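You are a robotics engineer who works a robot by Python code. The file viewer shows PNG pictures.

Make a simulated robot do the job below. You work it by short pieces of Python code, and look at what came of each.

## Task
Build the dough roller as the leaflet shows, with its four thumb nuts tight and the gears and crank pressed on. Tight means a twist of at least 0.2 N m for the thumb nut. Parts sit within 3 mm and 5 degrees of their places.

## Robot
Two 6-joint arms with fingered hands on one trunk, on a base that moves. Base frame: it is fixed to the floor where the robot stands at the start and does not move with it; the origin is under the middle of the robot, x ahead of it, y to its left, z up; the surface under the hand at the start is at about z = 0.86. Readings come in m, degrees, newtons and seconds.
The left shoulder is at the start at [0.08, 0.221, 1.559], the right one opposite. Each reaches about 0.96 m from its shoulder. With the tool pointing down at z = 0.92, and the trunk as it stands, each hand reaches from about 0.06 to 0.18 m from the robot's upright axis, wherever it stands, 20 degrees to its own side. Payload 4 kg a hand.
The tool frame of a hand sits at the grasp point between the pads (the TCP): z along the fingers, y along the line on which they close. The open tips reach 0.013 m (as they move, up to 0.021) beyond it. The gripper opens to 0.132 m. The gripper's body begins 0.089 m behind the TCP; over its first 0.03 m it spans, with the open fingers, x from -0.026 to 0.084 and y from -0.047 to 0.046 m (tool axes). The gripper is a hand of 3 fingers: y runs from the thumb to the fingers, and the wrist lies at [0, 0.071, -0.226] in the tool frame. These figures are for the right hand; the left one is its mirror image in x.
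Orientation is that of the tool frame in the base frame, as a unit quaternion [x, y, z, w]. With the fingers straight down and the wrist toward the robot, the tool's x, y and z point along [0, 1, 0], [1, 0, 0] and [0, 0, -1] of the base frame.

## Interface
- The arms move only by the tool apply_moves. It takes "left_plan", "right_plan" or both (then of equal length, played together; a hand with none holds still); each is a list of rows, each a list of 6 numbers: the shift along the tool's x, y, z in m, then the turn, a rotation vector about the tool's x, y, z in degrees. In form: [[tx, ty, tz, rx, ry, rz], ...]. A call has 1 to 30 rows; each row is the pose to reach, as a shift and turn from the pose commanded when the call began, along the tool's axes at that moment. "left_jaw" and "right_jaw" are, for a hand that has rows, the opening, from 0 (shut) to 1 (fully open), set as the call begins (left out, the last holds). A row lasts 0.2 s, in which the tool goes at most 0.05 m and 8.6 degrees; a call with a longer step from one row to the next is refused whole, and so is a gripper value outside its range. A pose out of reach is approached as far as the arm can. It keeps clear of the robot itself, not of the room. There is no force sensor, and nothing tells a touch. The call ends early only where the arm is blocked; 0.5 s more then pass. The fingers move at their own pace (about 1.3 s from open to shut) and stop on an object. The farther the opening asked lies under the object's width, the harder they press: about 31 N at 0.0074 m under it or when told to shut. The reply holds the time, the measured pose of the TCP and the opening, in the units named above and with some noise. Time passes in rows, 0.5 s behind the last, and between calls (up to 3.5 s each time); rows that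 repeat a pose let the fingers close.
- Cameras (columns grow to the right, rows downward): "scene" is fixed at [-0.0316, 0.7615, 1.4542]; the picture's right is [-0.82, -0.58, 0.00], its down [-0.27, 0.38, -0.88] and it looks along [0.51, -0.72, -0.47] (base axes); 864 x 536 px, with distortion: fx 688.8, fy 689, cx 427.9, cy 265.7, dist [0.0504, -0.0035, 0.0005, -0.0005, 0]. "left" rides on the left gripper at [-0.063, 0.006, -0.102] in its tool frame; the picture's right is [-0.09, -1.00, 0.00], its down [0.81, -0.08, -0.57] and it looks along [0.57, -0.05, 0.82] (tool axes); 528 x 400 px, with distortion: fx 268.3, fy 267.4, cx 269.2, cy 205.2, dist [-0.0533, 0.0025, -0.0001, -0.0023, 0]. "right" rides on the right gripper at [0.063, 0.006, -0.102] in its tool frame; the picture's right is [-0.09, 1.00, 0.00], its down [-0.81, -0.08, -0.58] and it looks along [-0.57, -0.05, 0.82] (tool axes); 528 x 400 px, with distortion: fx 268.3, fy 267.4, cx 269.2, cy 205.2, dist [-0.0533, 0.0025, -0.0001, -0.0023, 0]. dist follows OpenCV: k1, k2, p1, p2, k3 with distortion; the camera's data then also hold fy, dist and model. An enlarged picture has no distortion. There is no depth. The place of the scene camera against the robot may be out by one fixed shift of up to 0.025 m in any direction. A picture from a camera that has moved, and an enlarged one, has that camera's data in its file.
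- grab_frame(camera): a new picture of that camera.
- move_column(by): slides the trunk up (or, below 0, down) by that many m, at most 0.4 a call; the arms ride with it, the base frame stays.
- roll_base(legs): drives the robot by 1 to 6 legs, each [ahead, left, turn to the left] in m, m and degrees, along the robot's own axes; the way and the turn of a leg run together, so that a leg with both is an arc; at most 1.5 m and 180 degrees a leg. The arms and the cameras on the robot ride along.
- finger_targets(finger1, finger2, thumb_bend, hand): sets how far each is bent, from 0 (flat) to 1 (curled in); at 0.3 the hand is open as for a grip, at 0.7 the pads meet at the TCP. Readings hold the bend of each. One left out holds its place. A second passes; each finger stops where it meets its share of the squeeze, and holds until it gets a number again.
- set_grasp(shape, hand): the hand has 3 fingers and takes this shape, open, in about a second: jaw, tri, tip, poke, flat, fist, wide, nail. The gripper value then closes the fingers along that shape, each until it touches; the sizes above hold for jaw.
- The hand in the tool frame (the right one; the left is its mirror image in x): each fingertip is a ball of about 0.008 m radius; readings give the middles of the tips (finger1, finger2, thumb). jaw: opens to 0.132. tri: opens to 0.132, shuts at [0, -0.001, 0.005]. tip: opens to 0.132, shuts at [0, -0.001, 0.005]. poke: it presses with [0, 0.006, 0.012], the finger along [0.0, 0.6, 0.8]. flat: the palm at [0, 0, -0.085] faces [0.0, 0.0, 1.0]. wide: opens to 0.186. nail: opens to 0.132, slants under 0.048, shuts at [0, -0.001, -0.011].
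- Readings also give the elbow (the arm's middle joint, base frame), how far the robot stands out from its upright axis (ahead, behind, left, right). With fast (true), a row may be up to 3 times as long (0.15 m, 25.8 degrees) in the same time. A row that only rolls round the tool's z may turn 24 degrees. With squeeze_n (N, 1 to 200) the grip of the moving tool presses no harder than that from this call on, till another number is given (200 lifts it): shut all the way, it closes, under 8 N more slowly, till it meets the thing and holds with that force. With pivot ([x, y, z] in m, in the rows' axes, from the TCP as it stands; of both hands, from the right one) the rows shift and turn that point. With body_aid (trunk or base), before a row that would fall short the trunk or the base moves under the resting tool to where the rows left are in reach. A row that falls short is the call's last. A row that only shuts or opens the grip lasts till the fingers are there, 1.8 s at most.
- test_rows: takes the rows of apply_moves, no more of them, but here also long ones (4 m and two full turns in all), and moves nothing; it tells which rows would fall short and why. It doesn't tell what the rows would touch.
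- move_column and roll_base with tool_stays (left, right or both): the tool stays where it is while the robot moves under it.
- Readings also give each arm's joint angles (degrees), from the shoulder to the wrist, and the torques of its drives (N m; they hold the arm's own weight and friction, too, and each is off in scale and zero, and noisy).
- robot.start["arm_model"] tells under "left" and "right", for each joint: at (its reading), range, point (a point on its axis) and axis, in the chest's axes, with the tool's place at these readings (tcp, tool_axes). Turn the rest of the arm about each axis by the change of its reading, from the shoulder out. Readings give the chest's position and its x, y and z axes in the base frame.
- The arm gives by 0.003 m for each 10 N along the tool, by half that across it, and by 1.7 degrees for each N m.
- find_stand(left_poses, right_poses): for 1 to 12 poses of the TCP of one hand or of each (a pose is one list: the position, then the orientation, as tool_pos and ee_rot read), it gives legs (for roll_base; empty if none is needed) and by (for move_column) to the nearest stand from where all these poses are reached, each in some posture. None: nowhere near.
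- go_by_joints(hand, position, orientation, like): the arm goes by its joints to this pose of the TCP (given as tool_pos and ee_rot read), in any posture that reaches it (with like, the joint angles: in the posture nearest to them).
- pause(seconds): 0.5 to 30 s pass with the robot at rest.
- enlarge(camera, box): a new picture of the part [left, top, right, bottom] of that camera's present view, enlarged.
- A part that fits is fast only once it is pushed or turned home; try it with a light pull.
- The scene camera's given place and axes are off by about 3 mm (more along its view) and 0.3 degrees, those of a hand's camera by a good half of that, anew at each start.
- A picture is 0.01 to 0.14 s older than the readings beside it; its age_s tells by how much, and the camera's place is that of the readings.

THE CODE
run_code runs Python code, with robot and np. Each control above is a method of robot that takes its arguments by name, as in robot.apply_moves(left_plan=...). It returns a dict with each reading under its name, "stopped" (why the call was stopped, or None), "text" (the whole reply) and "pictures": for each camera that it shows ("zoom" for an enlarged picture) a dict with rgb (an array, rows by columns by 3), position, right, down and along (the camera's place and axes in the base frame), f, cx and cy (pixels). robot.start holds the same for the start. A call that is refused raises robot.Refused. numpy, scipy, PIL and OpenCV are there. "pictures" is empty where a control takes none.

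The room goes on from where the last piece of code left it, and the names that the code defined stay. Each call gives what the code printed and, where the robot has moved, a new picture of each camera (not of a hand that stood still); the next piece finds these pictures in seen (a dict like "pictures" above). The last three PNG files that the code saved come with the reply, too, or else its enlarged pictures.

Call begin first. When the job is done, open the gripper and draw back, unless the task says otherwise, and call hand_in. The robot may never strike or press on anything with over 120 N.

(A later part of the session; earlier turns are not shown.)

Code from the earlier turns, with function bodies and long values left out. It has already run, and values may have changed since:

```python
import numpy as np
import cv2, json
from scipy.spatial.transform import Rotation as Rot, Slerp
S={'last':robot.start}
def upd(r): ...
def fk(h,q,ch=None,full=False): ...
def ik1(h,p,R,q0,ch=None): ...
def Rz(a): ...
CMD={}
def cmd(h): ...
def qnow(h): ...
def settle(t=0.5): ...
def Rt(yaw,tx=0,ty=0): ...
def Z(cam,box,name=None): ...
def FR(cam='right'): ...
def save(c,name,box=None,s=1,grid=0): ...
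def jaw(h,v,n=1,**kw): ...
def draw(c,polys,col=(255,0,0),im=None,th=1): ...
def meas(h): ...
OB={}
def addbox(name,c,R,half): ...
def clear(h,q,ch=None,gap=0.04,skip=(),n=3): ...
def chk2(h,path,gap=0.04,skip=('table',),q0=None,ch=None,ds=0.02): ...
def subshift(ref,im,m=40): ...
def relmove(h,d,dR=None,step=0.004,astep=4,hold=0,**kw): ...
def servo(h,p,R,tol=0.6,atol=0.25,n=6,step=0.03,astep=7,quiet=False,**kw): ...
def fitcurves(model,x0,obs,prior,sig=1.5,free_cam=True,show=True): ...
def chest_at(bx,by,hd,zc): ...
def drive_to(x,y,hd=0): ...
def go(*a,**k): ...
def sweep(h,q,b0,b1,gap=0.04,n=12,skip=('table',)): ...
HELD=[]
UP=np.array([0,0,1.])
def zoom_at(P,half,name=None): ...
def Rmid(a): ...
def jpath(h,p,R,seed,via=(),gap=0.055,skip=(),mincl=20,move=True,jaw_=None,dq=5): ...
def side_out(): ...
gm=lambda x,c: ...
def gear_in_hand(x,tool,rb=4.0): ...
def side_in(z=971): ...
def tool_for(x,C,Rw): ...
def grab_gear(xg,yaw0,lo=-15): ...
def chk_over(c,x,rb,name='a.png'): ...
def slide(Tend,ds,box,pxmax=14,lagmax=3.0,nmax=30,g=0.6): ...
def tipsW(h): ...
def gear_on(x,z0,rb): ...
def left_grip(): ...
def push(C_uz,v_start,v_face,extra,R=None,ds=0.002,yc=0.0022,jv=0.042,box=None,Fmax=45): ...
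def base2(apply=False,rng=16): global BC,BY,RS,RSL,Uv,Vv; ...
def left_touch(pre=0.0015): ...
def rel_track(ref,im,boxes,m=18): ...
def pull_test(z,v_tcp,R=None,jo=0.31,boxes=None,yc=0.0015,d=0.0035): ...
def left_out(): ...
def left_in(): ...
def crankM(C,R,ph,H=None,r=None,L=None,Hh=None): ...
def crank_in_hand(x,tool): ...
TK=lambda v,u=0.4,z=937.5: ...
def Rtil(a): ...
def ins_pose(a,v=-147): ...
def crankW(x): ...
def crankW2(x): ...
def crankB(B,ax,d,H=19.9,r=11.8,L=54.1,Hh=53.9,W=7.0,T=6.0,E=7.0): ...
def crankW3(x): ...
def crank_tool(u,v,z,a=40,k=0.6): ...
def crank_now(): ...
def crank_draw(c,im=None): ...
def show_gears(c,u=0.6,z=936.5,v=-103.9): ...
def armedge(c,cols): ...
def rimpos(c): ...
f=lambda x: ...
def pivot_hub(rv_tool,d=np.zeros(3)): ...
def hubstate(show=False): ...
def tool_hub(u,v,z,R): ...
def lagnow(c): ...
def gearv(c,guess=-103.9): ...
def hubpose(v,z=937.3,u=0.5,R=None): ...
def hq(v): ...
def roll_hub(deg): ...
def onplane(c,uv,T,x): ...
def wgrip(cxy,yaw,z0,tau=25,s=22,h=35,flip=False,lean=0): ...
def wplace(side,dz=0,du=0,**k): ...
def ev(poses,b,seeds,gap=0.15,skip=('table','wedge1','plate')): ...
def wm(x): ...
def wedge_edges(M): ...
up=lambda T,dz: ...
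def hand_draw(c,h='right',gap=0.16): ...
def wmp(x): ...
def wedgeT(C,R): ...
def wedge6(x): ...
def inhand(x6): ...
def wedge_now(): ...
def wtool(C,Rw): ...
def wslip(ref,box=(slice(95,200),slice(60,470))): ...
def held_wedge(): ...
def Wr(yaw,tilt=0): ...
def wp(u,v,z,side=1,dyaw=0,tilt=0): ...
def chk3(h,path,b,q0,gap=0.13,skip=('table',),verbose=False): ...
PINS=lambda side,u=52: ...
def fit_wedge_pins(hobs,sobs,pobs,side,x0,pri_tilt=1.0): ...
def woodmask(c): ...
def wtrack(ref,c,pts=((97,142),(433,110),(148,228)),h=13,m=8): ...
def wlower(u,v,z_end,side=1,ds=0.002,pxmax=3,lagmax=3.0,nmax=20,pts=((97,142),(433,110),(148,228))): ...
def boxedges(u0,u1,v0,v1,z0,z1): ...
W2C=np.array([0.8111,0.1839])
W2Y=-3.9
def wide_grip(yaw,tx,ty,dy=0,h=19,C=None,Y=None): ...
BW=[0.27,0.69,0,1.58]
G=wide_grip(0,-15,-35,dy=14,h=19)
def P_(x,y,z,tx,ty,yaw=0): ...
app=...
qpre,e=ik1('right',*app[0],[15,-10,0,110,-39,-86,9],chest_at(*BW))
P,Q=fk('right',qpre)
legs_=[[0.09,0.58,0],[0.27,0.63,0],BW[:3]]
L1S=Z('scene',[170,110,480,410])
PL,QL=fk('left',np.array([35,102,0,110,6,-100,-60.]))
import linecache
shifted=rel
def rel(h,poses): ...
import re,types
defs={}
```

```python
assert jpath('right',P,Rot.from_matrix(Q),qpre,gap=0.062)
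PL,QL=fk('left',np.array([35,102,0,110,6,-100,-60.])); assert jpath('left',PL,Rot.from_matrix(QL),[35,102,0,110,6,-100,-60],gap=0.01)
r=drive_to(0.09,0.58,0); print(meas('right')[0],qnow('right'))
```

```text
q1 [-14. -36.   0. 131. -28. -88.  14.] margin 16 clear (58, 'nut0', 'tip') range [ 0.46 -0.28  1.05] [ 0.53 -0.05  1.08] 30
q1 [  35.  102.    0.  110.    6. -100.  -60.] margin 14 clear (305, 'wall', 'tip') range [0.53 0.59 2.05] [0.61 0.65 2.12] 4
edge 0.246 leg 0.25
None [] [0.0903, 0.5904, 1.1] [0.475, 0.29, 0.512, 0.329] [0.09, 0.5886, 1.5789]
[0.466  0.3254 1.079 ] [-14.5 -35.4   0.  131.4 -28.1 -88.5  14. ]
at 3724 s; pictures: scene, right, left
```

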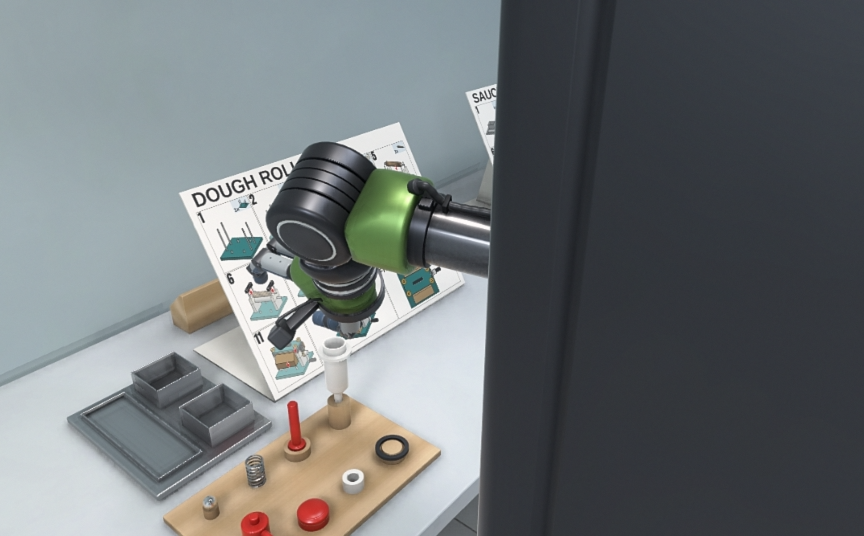

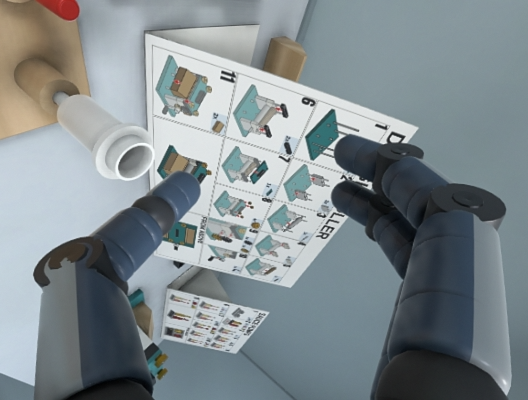

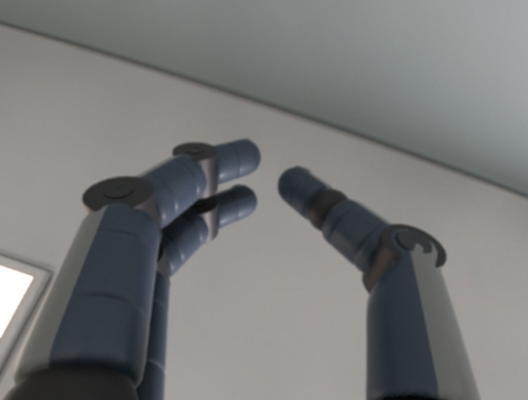

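```python
r=drive_to(0.27,0.635,0); assert not r['stopped']
r=drive_to(0.27,0.69,0); assert not r['stopped']
print(meas('right')[0],qnow('right'))
e,cl,q=chk2('right',app,gap=0.062,skip=('table','wedge2')); assert e<0.3 and cl>15
CMD['right']=meas('right'); go('right',app[:2],step=0.025,astep=6); settle(); cX=FR('right')
save(draw(cX,wedge_edges(wedgeT(np.r_[W2C,0.8597],Rz(W2Y)))),'a.png')
```

```text
edge 0.071 leg 0.195
None [] [0.2621, 0.632, 0.3] [0.475, 0.29, 0.512, 0.328] [0.2674, 0.6341, 1.5778]
edge 0.075 leg 0.14
None [] [0.271, 0.6945, 0.3] [0.475, 0.29, 0.513, 0.326] [0.2763, 0.6954, 1.5778]
[0.6462 0.4234 1.0793] [-14.2 -35.5   0.  131.4 -28.  -88.3  13.8]
   [0.64 0.42 1.08] q [-13. -36.   0. 132. -28. -88.  13.] err 0.0 margin 15 clear (121, 'leaf1', 'tip')
   [0.76 0.4  1.03] q [  -7.   -5.    0.  105.  -30. -109.    5.] err 0.0 margin 6 clear (97, 'mtray', 'tip')
   [0.808 0.33  0.99 ] q [   1.    9.    0.   82.  -34. -109.    2.] err 0.0 margin 5 clear (46, 'wall', 'fing')
   [0.811 0.241 0.958] q [  12.   17.    0.   66.  -36. -103.   -2.] err 0.0 margin 7 clear (33, 'wall', 'fing')
   [0.811 0.221 0.928] q [ 14.  21.   0.  54. -36. -98.   0.] err 0.0 margin 15 clear (31, 'wall', 'fing')
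   [0.811 0.201 0.883] q [ 16.  28.   0.  34. -37. -86.   6.] err 0.0 margin 21 clear (21, 'stand1', 'fing')
right at [0.7598 0.3995 1.0307] err mm [-0.2 -0.5  0.7] deg [-0.3  0.   0. ] gap 0.0617 q [-7.4, -5.9, 0.0, 106.2, -30.2, -109.6, 4.8]
at 3731 s; pictures: scene, right, left, a.png
```

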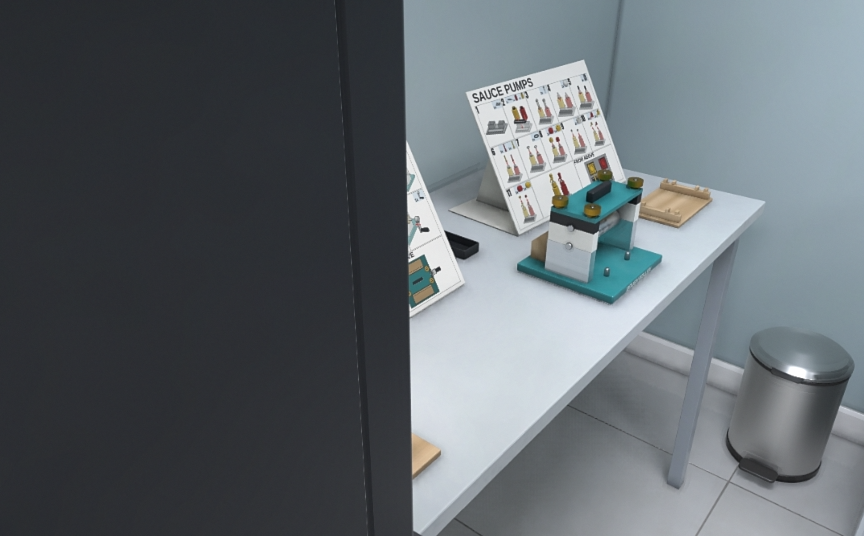

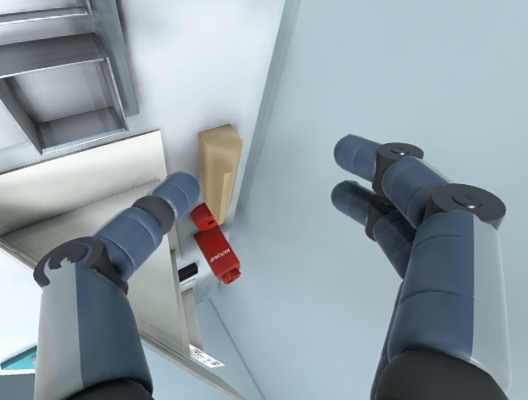

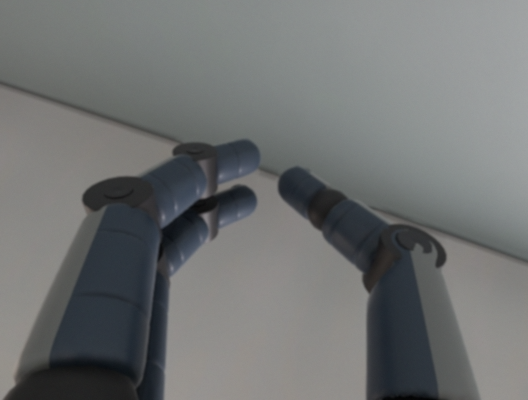

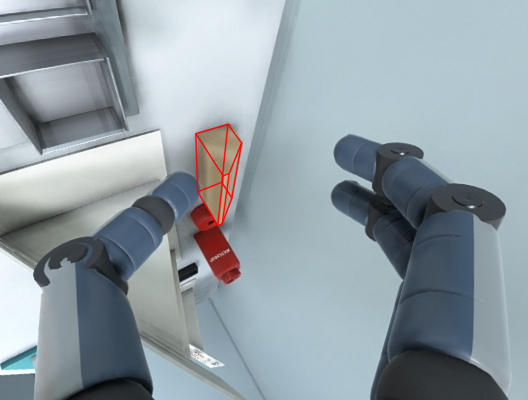

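```python
go('right',app[2:3],step=0.02,astep=5); settle(); cY=FR('right')
def obedges(k):
    c,R,h=OB[k]; P=lambda a,b,d:c+R@(h*[a,b,d]); sq=lambda d:np.array([P(-1,-1,d),P(1,-1,d),P(1,1,d),P(-1,1,d),P(-1,-1,d)])
    E=[sq(-1),sq(1)]+[np.array([P(a,b,-1),P(a,b,1)]) for a in (-1,1) for b in (-1,1)]
    return [np.vstack([np.linspace(e[i],e[i+1],8) for i in range(len(e)-1)]) for e in E]
save(draw(cY,obedges('stand1'),col=(0,200,0),im=draw(cY,wedge_edges(wedgeT(np.r_[W2C,0.8597],Rz(W2Y))))),'a.png')
cZ=zoom_at(np.r_[W2C,0.89],70); save(cv2.resize(cZ['rgb'],None,fx=1.5,fy=1.5),'b.png')
```

```text
right at [0.8082 0.3309 0.9903] err mm [0.2 0.9 0.3] deg [-0.1  0.1 -0.1] gap 0.0617 q [0.8, 8.2, 0.0, 83.2, -34.5, -109.0, 2.1]
at 3734 s; pictures: scene, right, a.png, b.png
```

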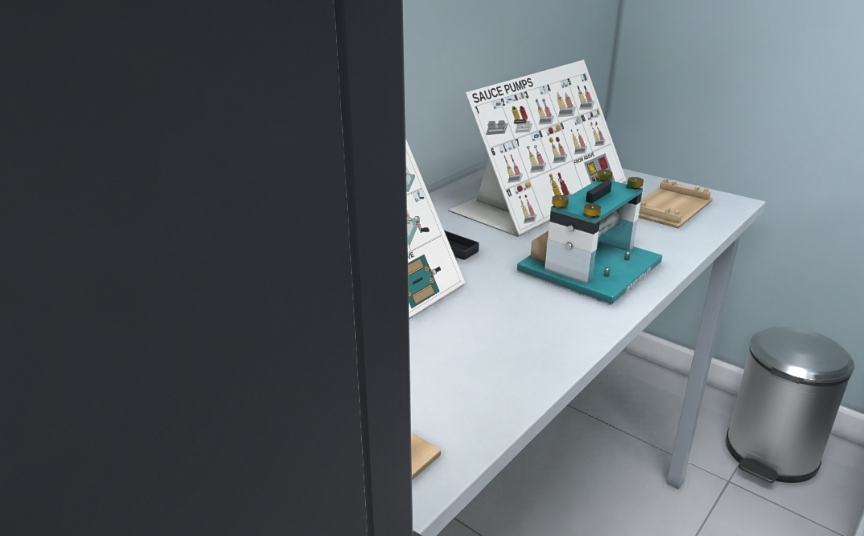

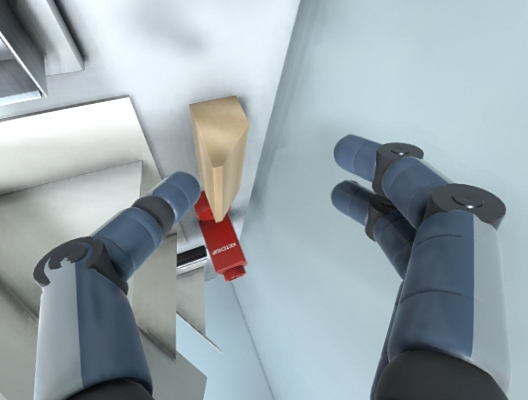

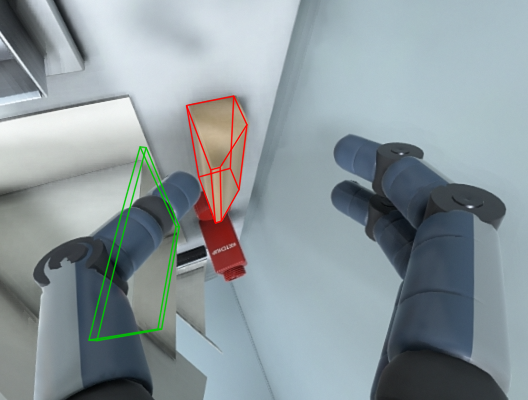

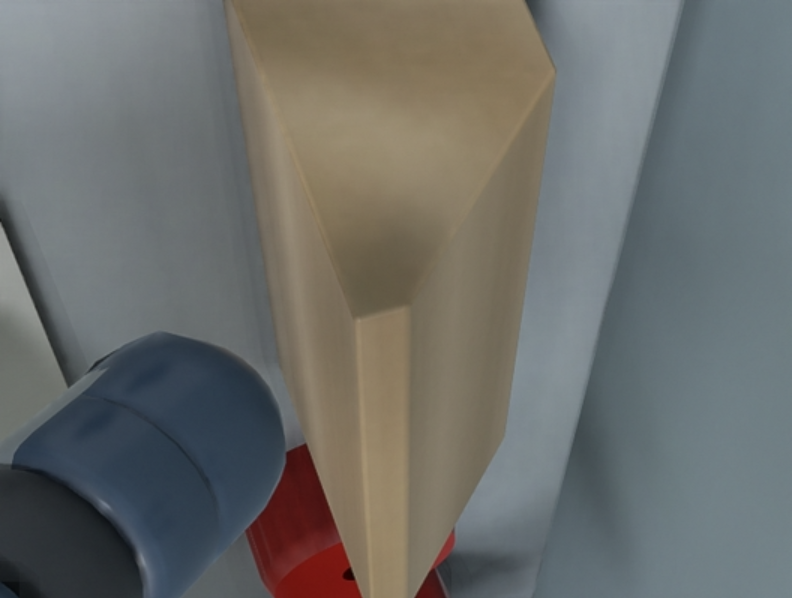

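```python
obs=[(cY,k,uv) for k,uv in dict(aP=(190,104),eP=(237,96),bN=(215,221)).items()]+[(cZ,k,np.array(uv)/1.5) for k,uv in dict(bP=(357,319),cP=(410,304),dP=(556,70),dN=(504,436)).items()]
x3=fitcurves(lambda x,c:wmp(x),[811,184,-3.9],obs,[5,5,3]); W2C=x3[:2]/1000; W2Y=x3[2]
addbox('wedge2',np.r_[W2C+[-0.012,0],0.894],Rz(W2Y),[0.009,0.065,0.034])
G=wide_grip(0,-15,-35,dy=12,h=19)
pa=[shifted(G,[0,0.04,0.075],-17,-35),shifted(G,[0,0.02,0.045]),G]
e,cl,q=chk2('right',pa,gap=0.062,skip=('table','wedge2')); assert e<0.3 and cl>15
for t in S['last']['right_fingertips']: print((Rz(-W2Y).apply(G[0]+G[1].apply(t)-np.r_[W2C,0.8597])*1000).round(1))
go('right',pa[:2],step=0.012,astep=4,quiet=True); servo('right',*pa[1],n=2,step=0.004)
c=FR('right'); save(draw(c,wedge_edges(wedgeT(np.r_[W2C,0.8597],Rz(W2Y)))),'a.png')
```

```text
fit [813.31 183.88  -4.42] 
 sd [0.48 0.74 0.23] rms px 0.74 max 1.2 [[-0.1, 0.0, -0.0], [0.1, -0.0, 0.1]]
   [0.813 0.239 0.958] q [  12.   17.    0.   66.  -36. -103.   -2.] err 0.0 margin 7 clear (31, 'wall', 'fing')
   [0.813 0.219 0.928] q [ 14.  21.   0.  54. -36. -98.   1.] err 0.0 margin 14 clear (29, 'wall', 'fing')
   [0.813 0.199 0.883] q [ 16.  29.   0.  34. -37. -86.   7.] err 0.0 margin 21 clear (23, 'stand1', 'fing')
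[37.2 27.7 19.5]
[37.5  8.  34.7]
[-39.4   6.9  11. ]
right at [0.8131 0.2185 0.9284] off [-0.1 -0.2  0.7] 0.42 n 2 gap 0.0617 q [14.2, 20.9, 0.0, 55.3, -35.8, -98.1, 0.5]
at 3738 s; pictures: scene, right, a.png
```

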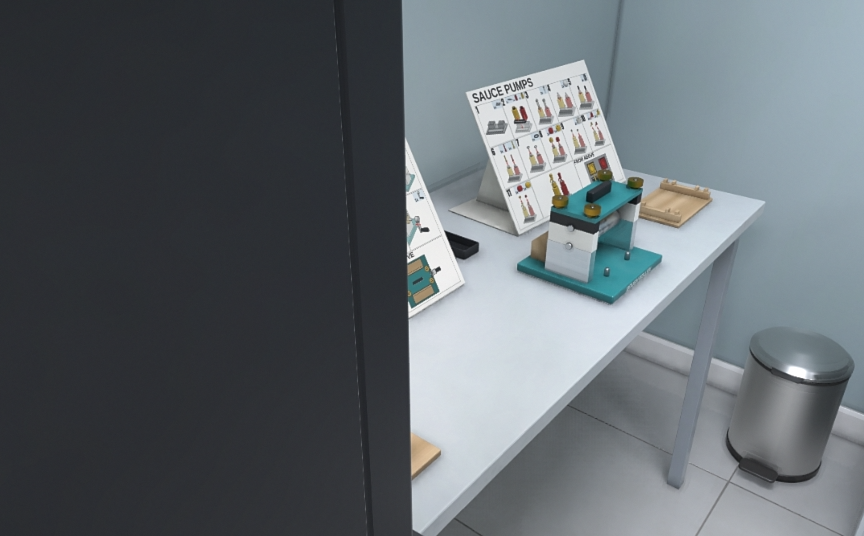

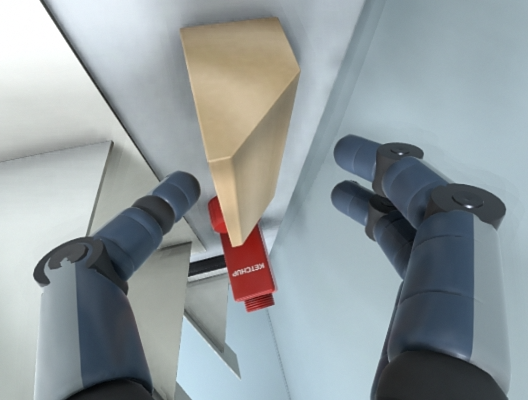

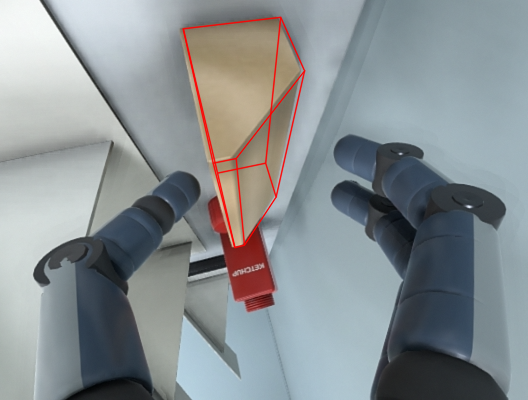

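```python
def tips_on(G,g):
    return np.array([Rz(-W2Y).apply(G[0]+G[1].apply(t)-np.r_[W2C,0.8597])*1000 for t in ([0.012,g/2+0.008,0.005],[-0.012,g/2+0.008,0.005],[0,-g/2-0.009,0.004])])
for tx in (-10,-12,-14):
    for ty in (-24,-28,-32):
        G_=wide_grip(0,tx,ty,dy=8,h=19); h=19+(10-tips_on(G_,0.056)[2,2]); G_=wide_grip(0,tx,ty,dy=8,h=h)
        q,e=ik1('right',*G_,qnow('right')); print(tx,ty,round(h,1),tips_on(G_,0.043)[:,2].round(1),round(e,1),q[3].round(0),clear('right',q,None,0.056,('table','wedge2'),4))
```

```text
-10 -24 15.0 [14.8 24.5 11. ] 0.0 15.0 [(12, 'wall', 'wrist'), (25, 'stand1', 'fing'), (44, 'leaf1', 'tube'), (63, 'mtray', 'cam')]
-10 -28 14.8 [13.7 25.  11. ] 1.3 12.0 [(13, 'wall', 'wrist'), (25, 'stand1', 'fing'), (51, 'leaf1', 'tube'), (58, 'mtray', 'cam')]
-10 -32 14.6 [12.6 25.3 11. ] 3.6 12.0 [(16, 'wall', 'wrist'), (24, 'stand1', 'fing'), (53, 'mtray', 'cam'), (56, 'leaf1', 'tube')]
-12 -24 16.1 [16.9 26.6 11.2] 0.0 29.0 [(21, 'wall', 'wrist'), (24, 'stand1', 'fing'), (33, 'leaf1', 'tube'), (60, 'mtray', 'cam')]
-12 -28 15.9 [15.7 27.  11.2] 0.0 26.0 [(21, 'wall', 'wrist'), (25, 'stand1', 'fing'), (41, 'leaf1', 'tube'), (56, 'mtray', 'cam')]
-12 -32 15.7 [14.5 27.3 11.1] 0.0 20.0 [(20, 'wall', 'wrist'), (25, 'stand1', 'fing'), (52, 'leaf1', 'tube'), (52, 'mtray', 'cam')]
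-14 -24 17.3 [18.9 28.7 11.4] 0.0 35.0 [(23, 'stand1', 'fing'), (28, 'leaf1', 'tube'), (28, 'wall', 'fing'), (58, 'mtray', 'cam')]
-14 -28 17.0 [17.7 29.  11.4] 0.0 33.0 [(23, 'stand1', 'fing'), (28, 'wall', 'fing'), (37, 'leaf1', 'tube'), (53, 'mtray', 'cam')]
-14 -32 16.8 [16.5 29.2 11.3] 0.0 30.0 [(23, 'stand1', 'fing'), (28, 'wall', 'fing'), (47, 'leaf1', 'tube'), (49, 'mtray', 'cam')]
at 3738 s; pictures: none, as the robot has not moved
```

```python
c=FR('right'); obs=[(c,k,uv) for k,uv in dict(aP=(180,28),eP=(277,17),dP=(300,68),bP=(209,161),cP=(231,157),bN=(232,247)).items()]
x3=fitcurves(lambda x,c:wmp(x),[W2C[0]*1000,W2C[1]*1000,W2Y],obs,[3,3,1]); W2C=x3[:2]/1000; W2Y=x3[2]
G=wide_grip(0,-13,-27,dy=5,h=17)
CMD['right']=meas('right'); pa=[shifted(G,[0,0.012,0.03]),shifted(G,[0,0.004,0.01])]
e,cl,q=chk2('right',pa+[G],gap=0.058,skip=('table','wedge2')); assert e<0.3 and cl>15
go('right',pa,step=0.008,astep=3,quiet=True,jaw=0.44); servo('right',*G,n=3,step=0.004)
c0=FR('right')
jaw('right',0.2,n=5,squeeze_n=22); settle(); print(S['last']['right_finger_gap'],S['last']['right_fingertips'],S['last']['right_bend'])
c1=FR('right'); save(np.hstack([c0['rgb'],c1['rgb']]),'a.png')
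```

```text
fit [811.96 184.32  -4.52] 
 sd [0.65 0.65 0.42] rms px 0.76 max 1.5 [[0.0, -0.0, 0.4]]
   [0.811 0.204 0.911] q [ 19.  26.   0.  47. -30. -95.  -4.] err 0.0 margin 18 clear (27, 'wall', 'wrist')
   [0.811 0.196 0.891] q [ 19.  29.   0.  38. -31. -90.  -2.] err 0.0 margin 22 clear (27, 'stand1', 'fing')
   [0.811 0.192 0.881] q [ 20.  32.   0.  31. -31. -86.  -0.] err 0.0 margin 29 clear (22, 'stand1', 'fing')
right at [0.8115 0.1927 0.8823] off [0.1 1.1 1.2] 0.31 n 3 gap 0.0575 q [20.0, 30.3, 0.0, 34.2, -30.8, -87.7, -1.0]
0.0417 [[0.0117, 0.0282, 0.0052], [-0.0121, 0.0279, 0.0055], [-0.0002, -0.0286, 0.0029]] [0.58, 0.58, 0.57]
at 3745 s; pictures: scene, right, a.png
```

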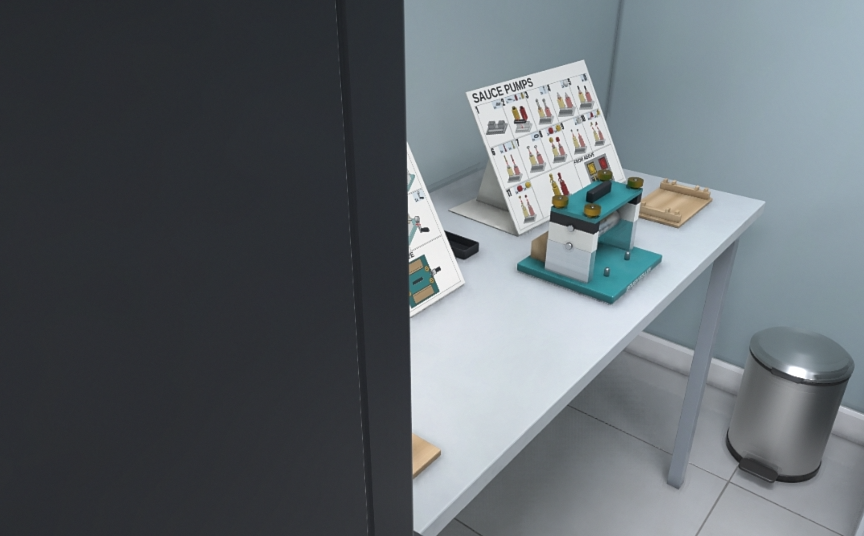

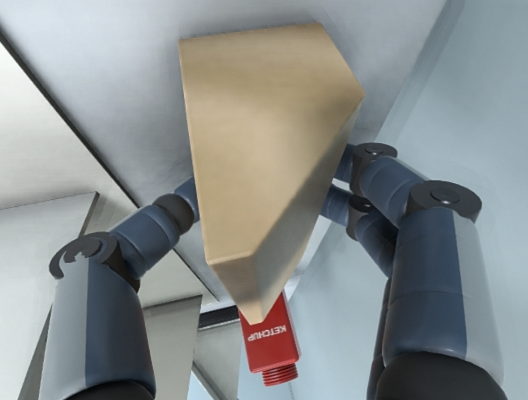

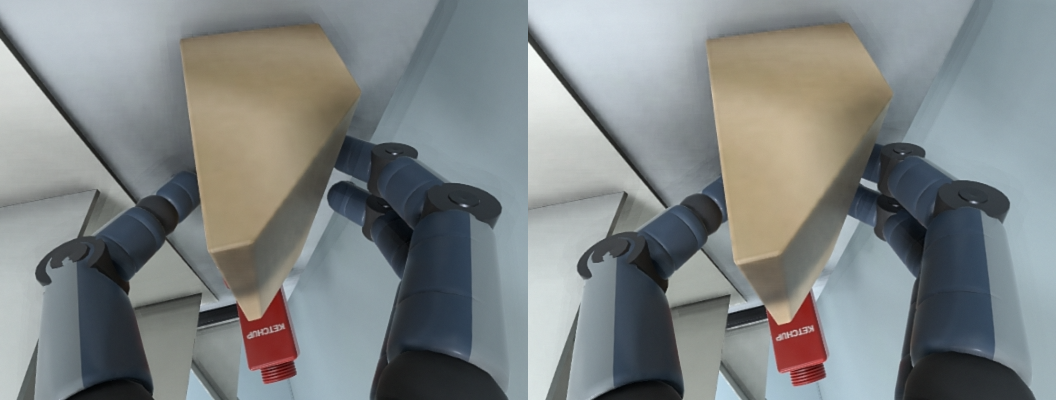

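```python
WPT=((184,44),(358,96),(212,258))
def wtrack2(ref,c): return [subshift(ref['rgb'][y-22:y+22,x-22:x+22],c['rgb'][y-22:y+22,x-22:x+22],8)[0].round(1).tolist() for x,y in ((212,258),(250,252))]
obs=[(c1,k,uv) for k,uv in dict(aP=(178,41),eP=(320,23),dP=(364,96),bP=(206,262),cP=(253,255),bN=(250,324)).items()]
x6=fitcurves(lambda x,c:wedge6(x),[W2C[0]*1000,W2C[1]*1000,859.7,W2Y,0,0],obs,[2,2,0.7,1,0.7,0.7]); WH=inhand(x6); held_wedge(); del OB['wedge2']
for i in range(2): relmove('right',UP*0.008+np.array([0,0.002,0]))
upd(robot.pause(seconds=1)); c2=FR('right'); print(S['last']['right_finger_gap'],S['last']['right_fingertips'],wtrack(c1,c2,WPT).tolist(),wtrack2(c1,c2))
save(np.hstack([c1['rgb'],draw(c2,wedge_edges(wedgeT(*wedge_now())))]),'a.png')
back=[shifted(G,[0,0.03,0.05],-15,-28),P_(0.808,0.33,0.975,-24,-30),P_(0.76,0.40,1.03,-35,-28),P_(0.64,0.42,1.10,-50,-25)]
e,cl,q=chk2('right',back,gap=0.043,skip=('table',))
```

```text
fit [812.12 183.12 858.86  -3.88  -0.19  -0.11] 
 sd [0.61 0.53 0.46 0.33 0.25 0.26] rms px 1.02 max 2.0 [[-0.0, 0.1, 0.3]]
tips (s,y,h) [[48.8, 18.2, 16.6], [48.5, -3.2, 27.1], [-7.2, 3.3, 13.0]] depth [np.float64(8.8), np.float64(1.3), np.float64(49.5)]
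0.0415 [[0.0117, 0.0282, 0.0052], [-0.0121, 0.0279, 0.0055], [-0.0002, -0.0286, 0.0029]] [[-0.6, 0.2], [-1.4, 1.2], [-4.8, 0.6]] [[-4.199999809265137, 0.699999988079071], [-4.5, 0.8999999761581421]]
   [0.811 0.222 0.931] q [  17.   21.    0.   58.  -31. -100.   -5.] err 0.0 margin 15 clear (35, 'stand1', 'fing')
   [0.808 0.33  0.975] q [   3.    9.    0.   81.  -30. -107.    1.] err 0.0 margin 8 clear (38, 'wall', 'fing')
   [0.76 0.4  1.03] q [  -6.   -5.    0.  106.  -28. -110.    5.] err 0.0 margin 5 clear (64, 'wall', 'fing')
   [0.64 0.42 1.1 ] q [ -14.  -32.    0.  135.  -27. -100.   11.] err 0.0 margin 6 clear (52, 'leaf1', 'held')
at 3748 s; pictures: scene, right, a.png
```

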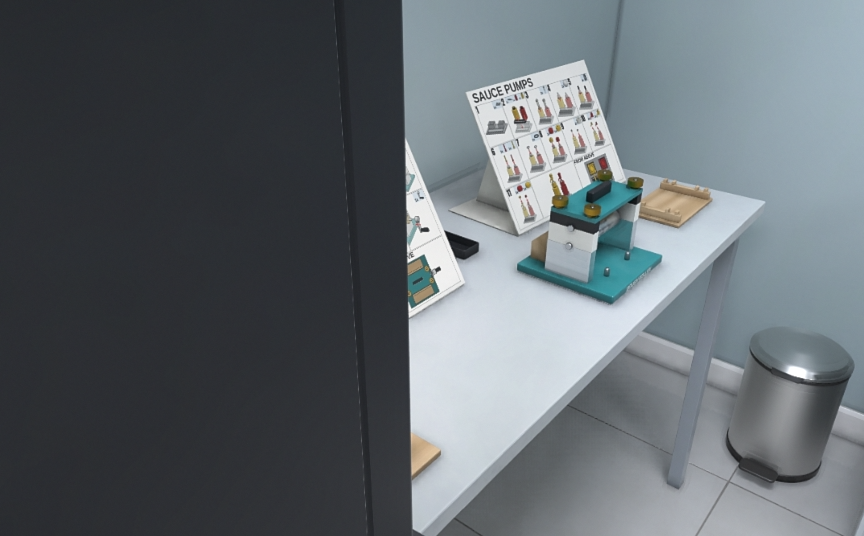

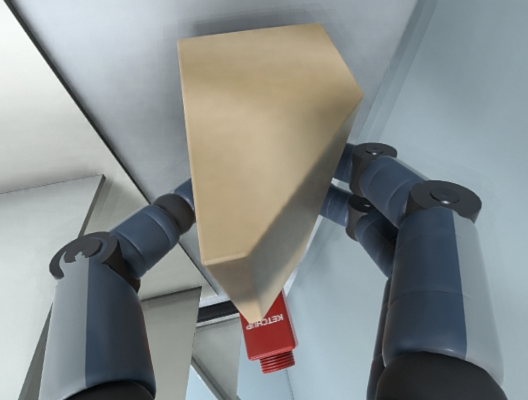

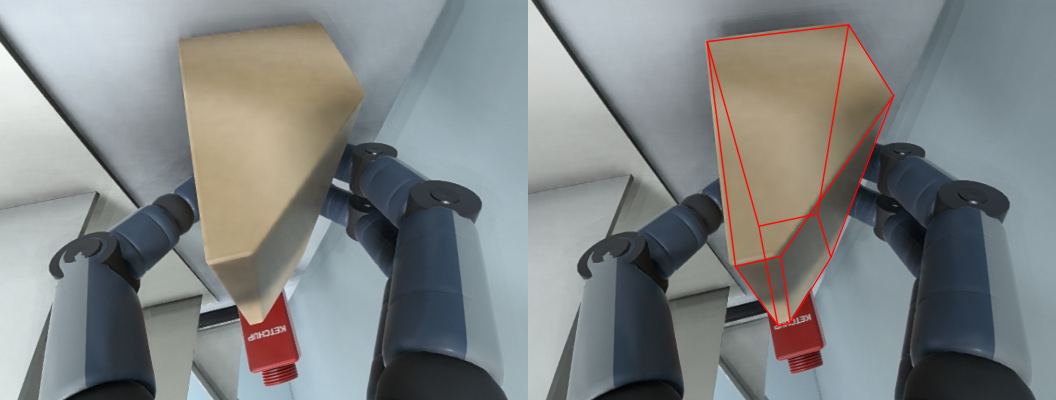

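```python
upd(robot.pause(seconds=3)); c3=FR('right'); d=np.array(wtrack2(c2,c3)); print(S['last']['right_finger_gap'],d.round(1).tolist())
if np.abs(d).max()<1.5:
    CMD['right']=meas('right')
    for T in back:
        go('right',[T],step=0.018,astep=4,quiet=True); c=FR('right'); d=np.array(wtrack2(c2,c)); print(meas('right')[0],S['last']['right_finger_gap'],d.round(1).tolist())
        if np.abs(d).max()>6: break
```

```text
0.0415 [[0.1, 0.0], [-0.0, -0.0]]
[0.8106 0.2207 0.9315] 0.0415 [[-0.3, -0.1], [-0.5, -0.2]]
[0.8082 0.3303 0.977 ] 0.0416 [[-6.0, -1.0], [-7.2, -7.5]]
at 3754 s; pictures: scene, right
```

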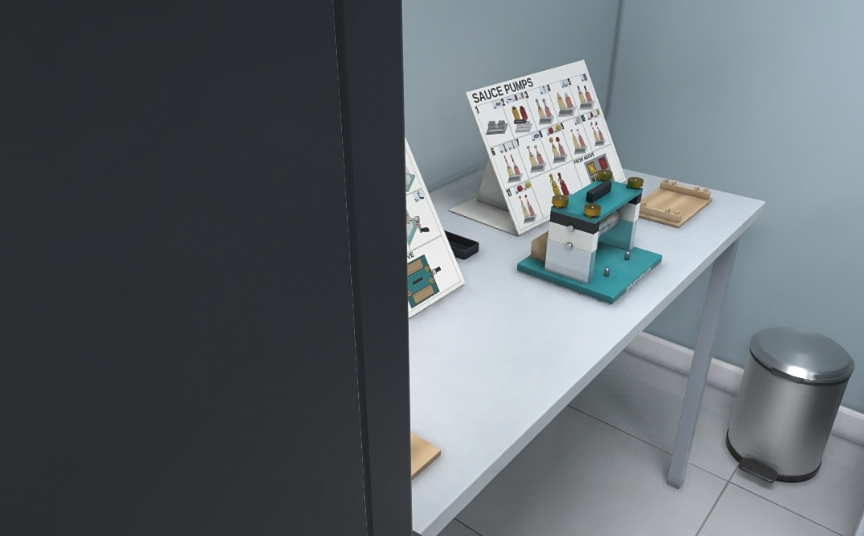

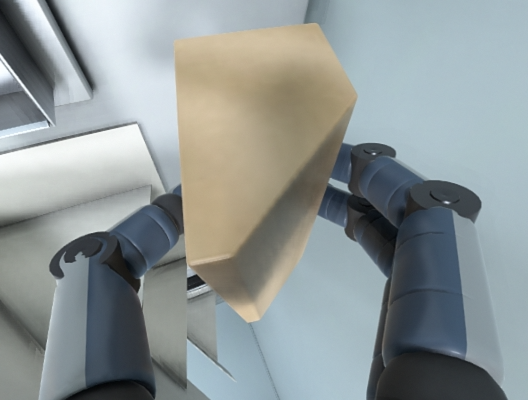

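```python
c4=FR('right'); C_,R_=wedge_now(); x0=np.r_[C_*1000,R_.as_euler('ZYX',degrees=True)]; print(x0.round(1))
obs=[(c4,k,uv) for k,uv in dict(aP=(174,41),eP=(317,22),dP=(357,96),bP=(188,264),cP=(233,256),bN=(248,322)).items()]
x6=fitcurves(lambda x,c:wedge6(x),x0,obs,[5,5,5,8,8,8]); WH=inhand(x6); held_wedge()
print(S['last']['right_fingertips'])
upd(robot.pause(seconds=2)); c5=FR('right'); print(wtrack(c4,c5,((180,44),(352,96),(196,260))).tolist())
```

```text
[813.3 321.6 957.1   1.3  -9.8  -3.8]
fit [813.68 321.73 956.07   2.7  -11.45  -3.53] 
 sd [0.66 0.54 0.63 0.37 0.27 0.32] rms px 0.4 max 0.8 [[-0.0, -0.0, 0.0]]
tips (s,y,h) [[48.0, 18.4, 17.3], [47.4, -3.3, 28.7], [-6.1, 2.8, 14.6]] depth [np.float64(8.8), np.float64(0.9), np.float64(47.6)]
[[0.0122, 0.0268, 0.004], [-0.0123, 0.0265, 0.0039], [-0.0011, -0.028, 0.0038]]
[[-0.6, 0.0], [-0.8, 0.2], [-1.8, 0.6]]
at 3756 s; pictures: scene
```

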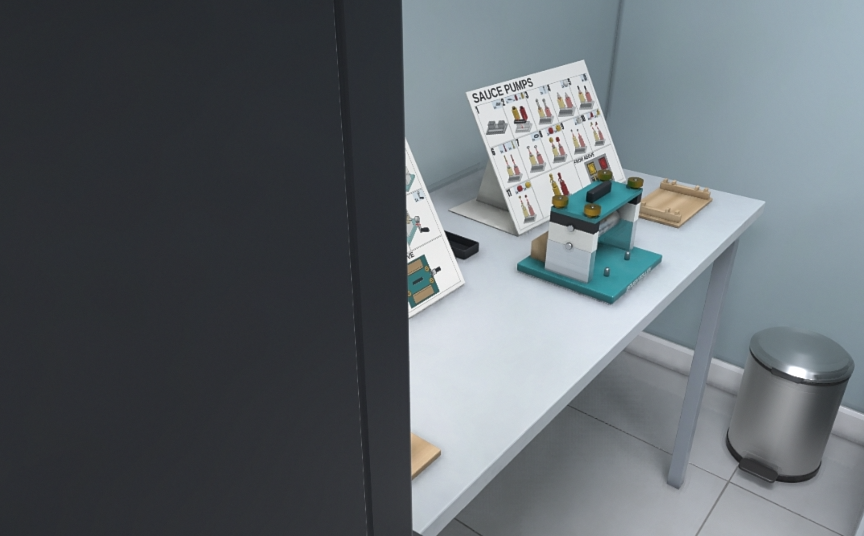

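```python
way=[wtool([0.79,0.38,0.945],Wr(25,-8)),wtool([0.75,0.42,0.975],Wr(60,0)),wtool([0.69,0.44,1.01],Wr(88,0)),wtool([0.62,0.44,1.035],Wr(88,0))]
e,cl,q=chk2('right',way,gap=0.043,skip=('table',))
legs_=[[0.271,0.6945,0.3],[0.27,0.635,0],[0.06,0.58,0],[0.03,0.27,0]]
print([sweep('right',q,a,b,gap=0.043,n=20) for a,b in zip(legs_[:-1],legs_[1:])])
```

```text
[0.783 0.385 0.967] q [  -1.    1.    0.   91.  -32. -103.  -18.] err 0.0 margin 8 clear (41, 'mtray', 'held')
   [0.743 0.423 0.997] q [ -5. -10.   0. 107. -39. -93. -50.] err 0.0 margin 13 clear (45, 'mtray', 'held')
   [0.682 0.439 1.032] q [  0. -24.   0. 124. -32. -76. -79.] err 0.0 margin 23 clear (79, 'mtray', 'held')
   [0.612 0.439 1.057] q [  0. -36.   0. 134. -32. -75. -78.] err 0.0 margin 13 clear (93, 'leaf1', 'fing')
[(72, 'leaf1', 'fing'), (47, 'pumpkit', 'held'), (44, 'pumpkit', 'held')]
at 3756 s; pictures: none, as the robot has not moved
```

```python
WPT2=((180,44),(352,96),(196,260))
CMD['right']=meas('right')
for T in way:
    go('right',[T],step=0.018,astep=5,quiet=True); c=FR('right'); d=wtrack(c4,c,WPT2,m=14); print(meas('right')[0],S['last']['right_finger_gap'],d.tolist())
    if np.abs(d).max()>13: break
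```

```text
[0.7808 0.3858 0.9654] 0.0415 [[-0.6, 0.0], [-0.4, 0.6], [-1.8, -14.4]]
at 3758 s; pictures: scene, right
```

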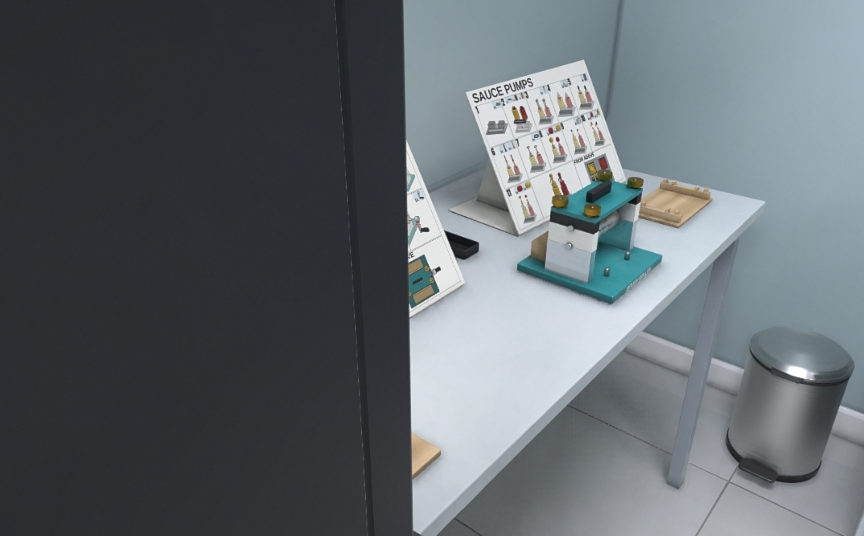

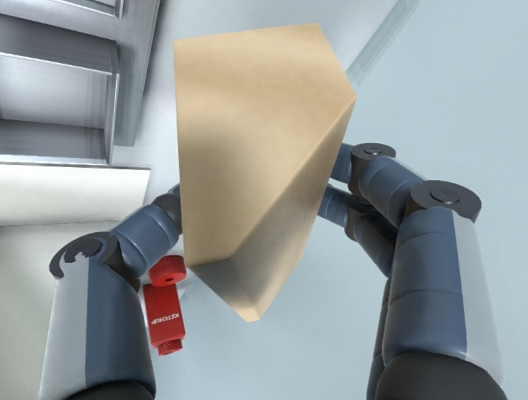

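```python
WPT2=((180,44),(314,30),(352,96),(248,314))
for T in way[1:]:
    go('right',[T],step=0.018,astep=5,quiet=True); c=FR('right'); d=wtrack(c4,c,WPT2,m=10); print(meas('right')[0],S['last']['right_finger_gap'],d.tolist())
    if np.median(np.abs(d).max(1))>7: break
```

```text
[0.7418 0.4231 0.9956] 0.0418 [[-1.4, -0.6], [0.4, 0.0], [0.4, 0.6], [0.4, 0.0]]
[0.6817 0.4404 1.0318] 0.0418 [[-0.8, -0.6], [0.4, 0.2], [0.0, 0.6], [0.2, -0.4]]
[0.6116 0.439  1.0574] 0.0418 [[-0.6, -0.4], [0.4, 0.2], [0.0, 0.6], [0.2, 0.0]]
at 3763 s; pictures: scene, right
```

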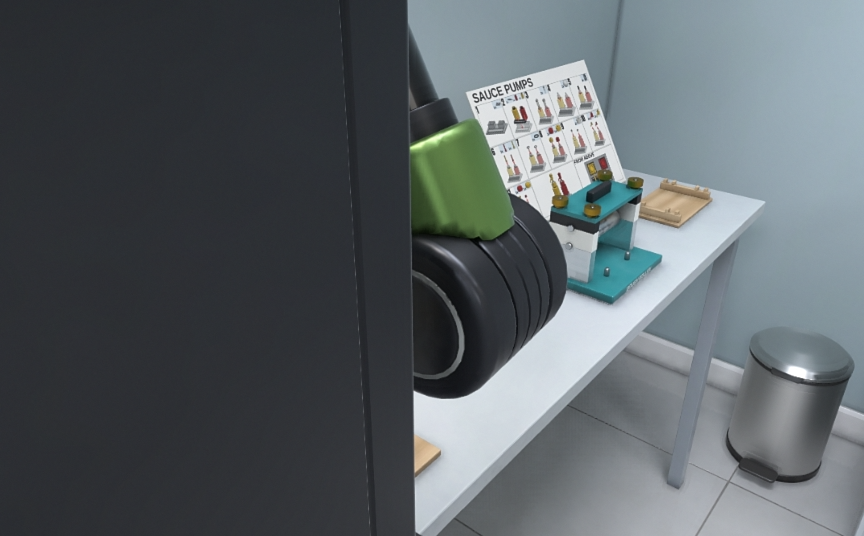

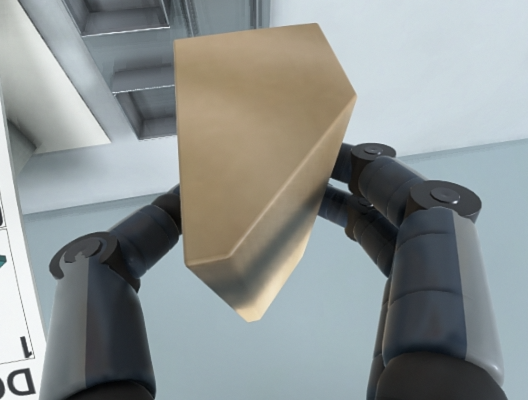

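```python
for x,y in ((0.27,0.635),(0.06,0.58),(0.03,0.28)):
    r=drive_to(x,y,0); d=wtrack(c4,FR('right'),WPT2,m=10); print(wedge_now()[0],S['last']['right_finger_gap'],d.tolist()); assert not r['stopped']
s=Z('scene',[170,110,480,410]); print('leaflet',subshift(L1S['rgb'][130:330,170:330],s['rgb'][130:330,170:330],10))
s2=Z('scene',[60,330,450,536]); save(np.hstack([s['rgb'],s2['rgb']]),'a.png')
```

```text
edge 0.071 leg 0.195
None [] [0.2734, 0.6361, -0.1] [0.474, 0.29, 0.51, 0.331] [0.2744, 0.6334, 1.5783]
[0.619  0.3806 1.0353] 0.0418 [[-0.4, -0.6], [0.4, -0.2], [0.0, 0.6], [0.2, 0.0]]
edge 0.276 leg 0.252
None [] [0.0504, 0.5749, -0.4] [0.476, 0.29, 0.512, 0.329] [0.0526, 0.5791, 1.5787]
[0.3969 0.322  1.0356] 0.0418 [[-10.4, -10.4], [-10.2, -10.4], [-0.6, 6.0], [-0.4, 0.2]]
edge 0.28 leg 0.553
None [] [0.0331, 0.297, -0.6] [0.474, 0.29, 0.509, 0.332] [0.0326, 0.2924, 1.5789]
[0.3754 0.0365 1.0343] 0.0418 [[0.4, 0.4], [0.0, 0.6], [-0.4, 0.8], [-0.4, -0.2]]
leaflet (array([ 0.0075, -0.0076], dtype=float32), 0.9967307448387146)
at 3770 s; pictures: scene, right, left, a.png
```

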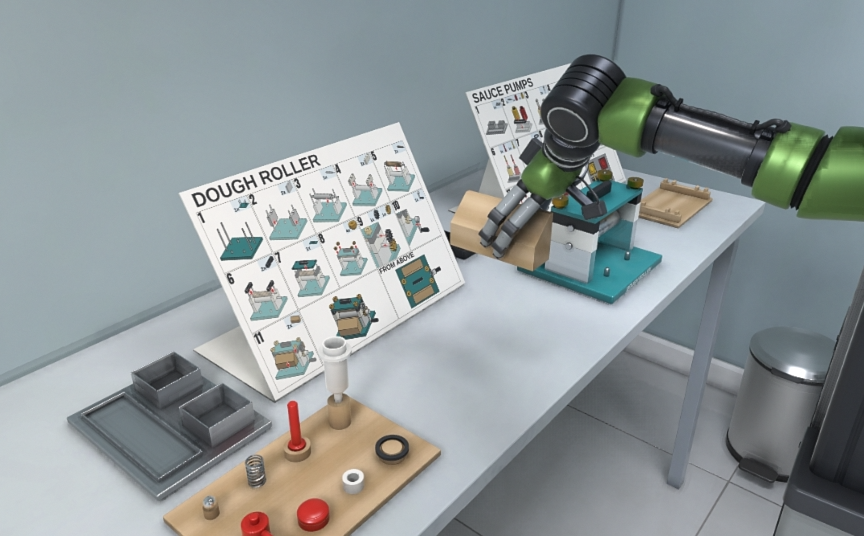

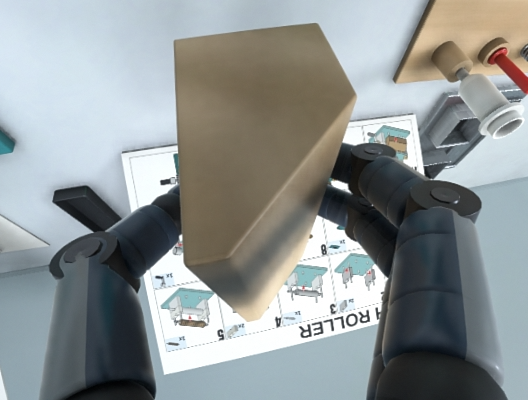

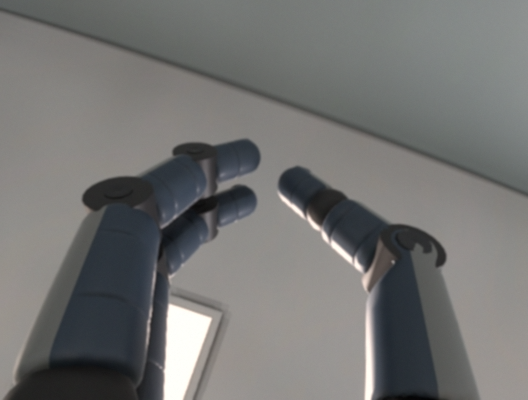

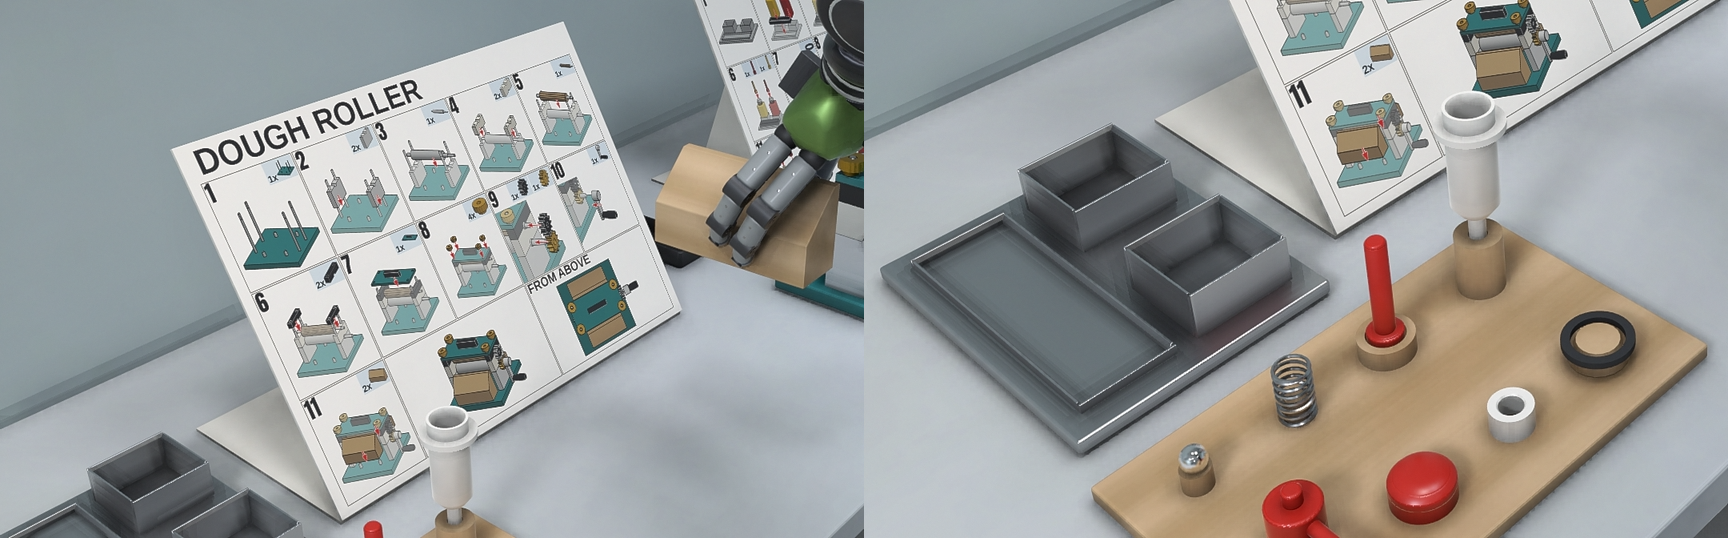

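```python
hs=list(HELD)
for b in ([-0.10,0.0,0,1.58],[-0.13,-0.03,0,1.58],[-0.16,0.02,0,1.58],[-0.16,0.02,0,1.52],[-0.2,0.0,0,1.5]):
    for Yw in (155,172):
        HELD[:]=hs
        a=chk3('right',[wtool([0.39,0.03,0.93],Wr(88)),wtool([0.39,0.02,0.89],Wr(130)),wtool([0.39,0.02,0.86],Wr(Yw))],b,[-25,0,0,90,-40,-60,-70],gap=0.043)
        HELD[:]=[]
        G3=wgrip([0.39,0.02],Yw,0.8597,tau=38,s=23.5,h=41.5,flip=True)
        c=chk3('right',[up(G3,0.06),G3,up(G3,0.04),wplace(-1,25,50,tau=38,s=23.5,h=41.5,flip=True),wplace(-1,0,0,tau=38,s=23.5,h=41.5,flip=True)],b,[-25,0,0,90,-40,-40,-70],gap=0.13,skip=('table','blockL','blockR'))
        print(b,Yw,a,c)
HELD[:]=hs
```

```text
[-0.1, 0.0, 0, 1.58] 155 (np.float64(0.0), 29, (93, 'leaf1', 'held'), array([ -24.,    1.,    0.,   76.,  -10.,  -38., -118.])) (np.float64(0.0), 5, (26, 'plate', 'tip'), array([  2., -26.,   0., 101., -55., -54., -48.]))
[-0.1, 0.0, 0, 1.58] 172 (np.float64(0.0), 21, (89, 'leaf1', 'fing'), array([ -19.,    4.,    0.,   72.,   12.,  -38., -151.])) (np.float64(0.0), 14, (26, 'plate', 'tip'), array([  2., -26.,   0., 101., -55., -54., -48.]))
[-0.13, -0.03, 0, 1.58] 155 (np.float64(0.0), 30, (93, 'leaf1', 'held'), array([ -26.,    7.,    0.,   68.,  -13.,  -37., -114.])) (np.float64(0.0), 7, (26, 'plate', 'tip'), array([ -6., -21.,   0.,  98., -55., -61., -44.]))
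[-0.13, -0.03, 0, 1.58] 172 (np.float64(0.0), 24, (89, 'leaf1', 'fing'), array([ -22.,   11.,    0.,   64.,   10.,  -36., -148.])) (np.float64(0.0), 16, (26, 'plate', 'tip'), array([ -6., -21.,   0.,  98., -55., -61., -44.]))
[-0.16, 0.02, 0, 1.58] 155 (np.float64(0.0), 35, (93, 'leaf1', 'held'), array([ -18.,    9.,    0.,   66.,   -4.,  -36., -127.])) (np.float64(0.0), 11, (26, 'plate', 'tip'), array([  6., -17.,   0.,  95., -53., -53., -53.]))
[-0.16, 0.02, 0, 1.58] 172 (np.float64(0.0), 12, (89, 'leaf1', 'fing'), array([ -14.,   13.,    0.,   60.,   17.,  -37., -160.])) (np.float64(0.0), 21, (26, 'plate', 'tip'), array([  6., -17.,   0.,  95., -53., -53., -53.]))
[-0.16, 0.02, 0, 1.52] 155 (np.float64(0.0), 27, (93, 'leaf1', 'held'), array([ -18.,    6.,    0.,   80.,   -4.,  -47., -128.])) (np.float64(0.0), 3, (26, 'plate', 'tip'), array([  6., -19.,   0., 107., -47., -59., -62.]))
[-0.16, 0.02, 0, 1.52] 172 (np.float64(0.0), 16, (89, 'leaf1', 'fing'), array([ -14.,   10.,    0.,   75.,   14.,  -48., -156.])) (np.float64(0.0), 14, (26, 'plate', 'tip'), array([  6., -19.,   0., 107., -47., -59., -62.]))
[-0.2, 0.0, 0, 1.5] 155 (np.float64(0.0), 26, (93, 'leaf1', 'held'), array([ -19.,   13.,    0.,   75.,   -4.,  -48., -127.])) (np.float64(0.0), 4, (26, 'plate', 'tip'), array([  1., -14.,   0., 105., -47., -65., -62.]))
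[-0.2, 0.0, 0, 1.5] 172 (np.float64(0.0), 18, (89, 'leaf1', 'fing'), array([ -15.,   17.,    0.,   69.,   13.,  -48., -154.])) (np.float64(0.0), 15, (26, 'plate', 'tip'), array([  1., -14.,   0., 105., -47., -65., -62.]))
at 3770 s; pictures: none, as the robot has not moved
```

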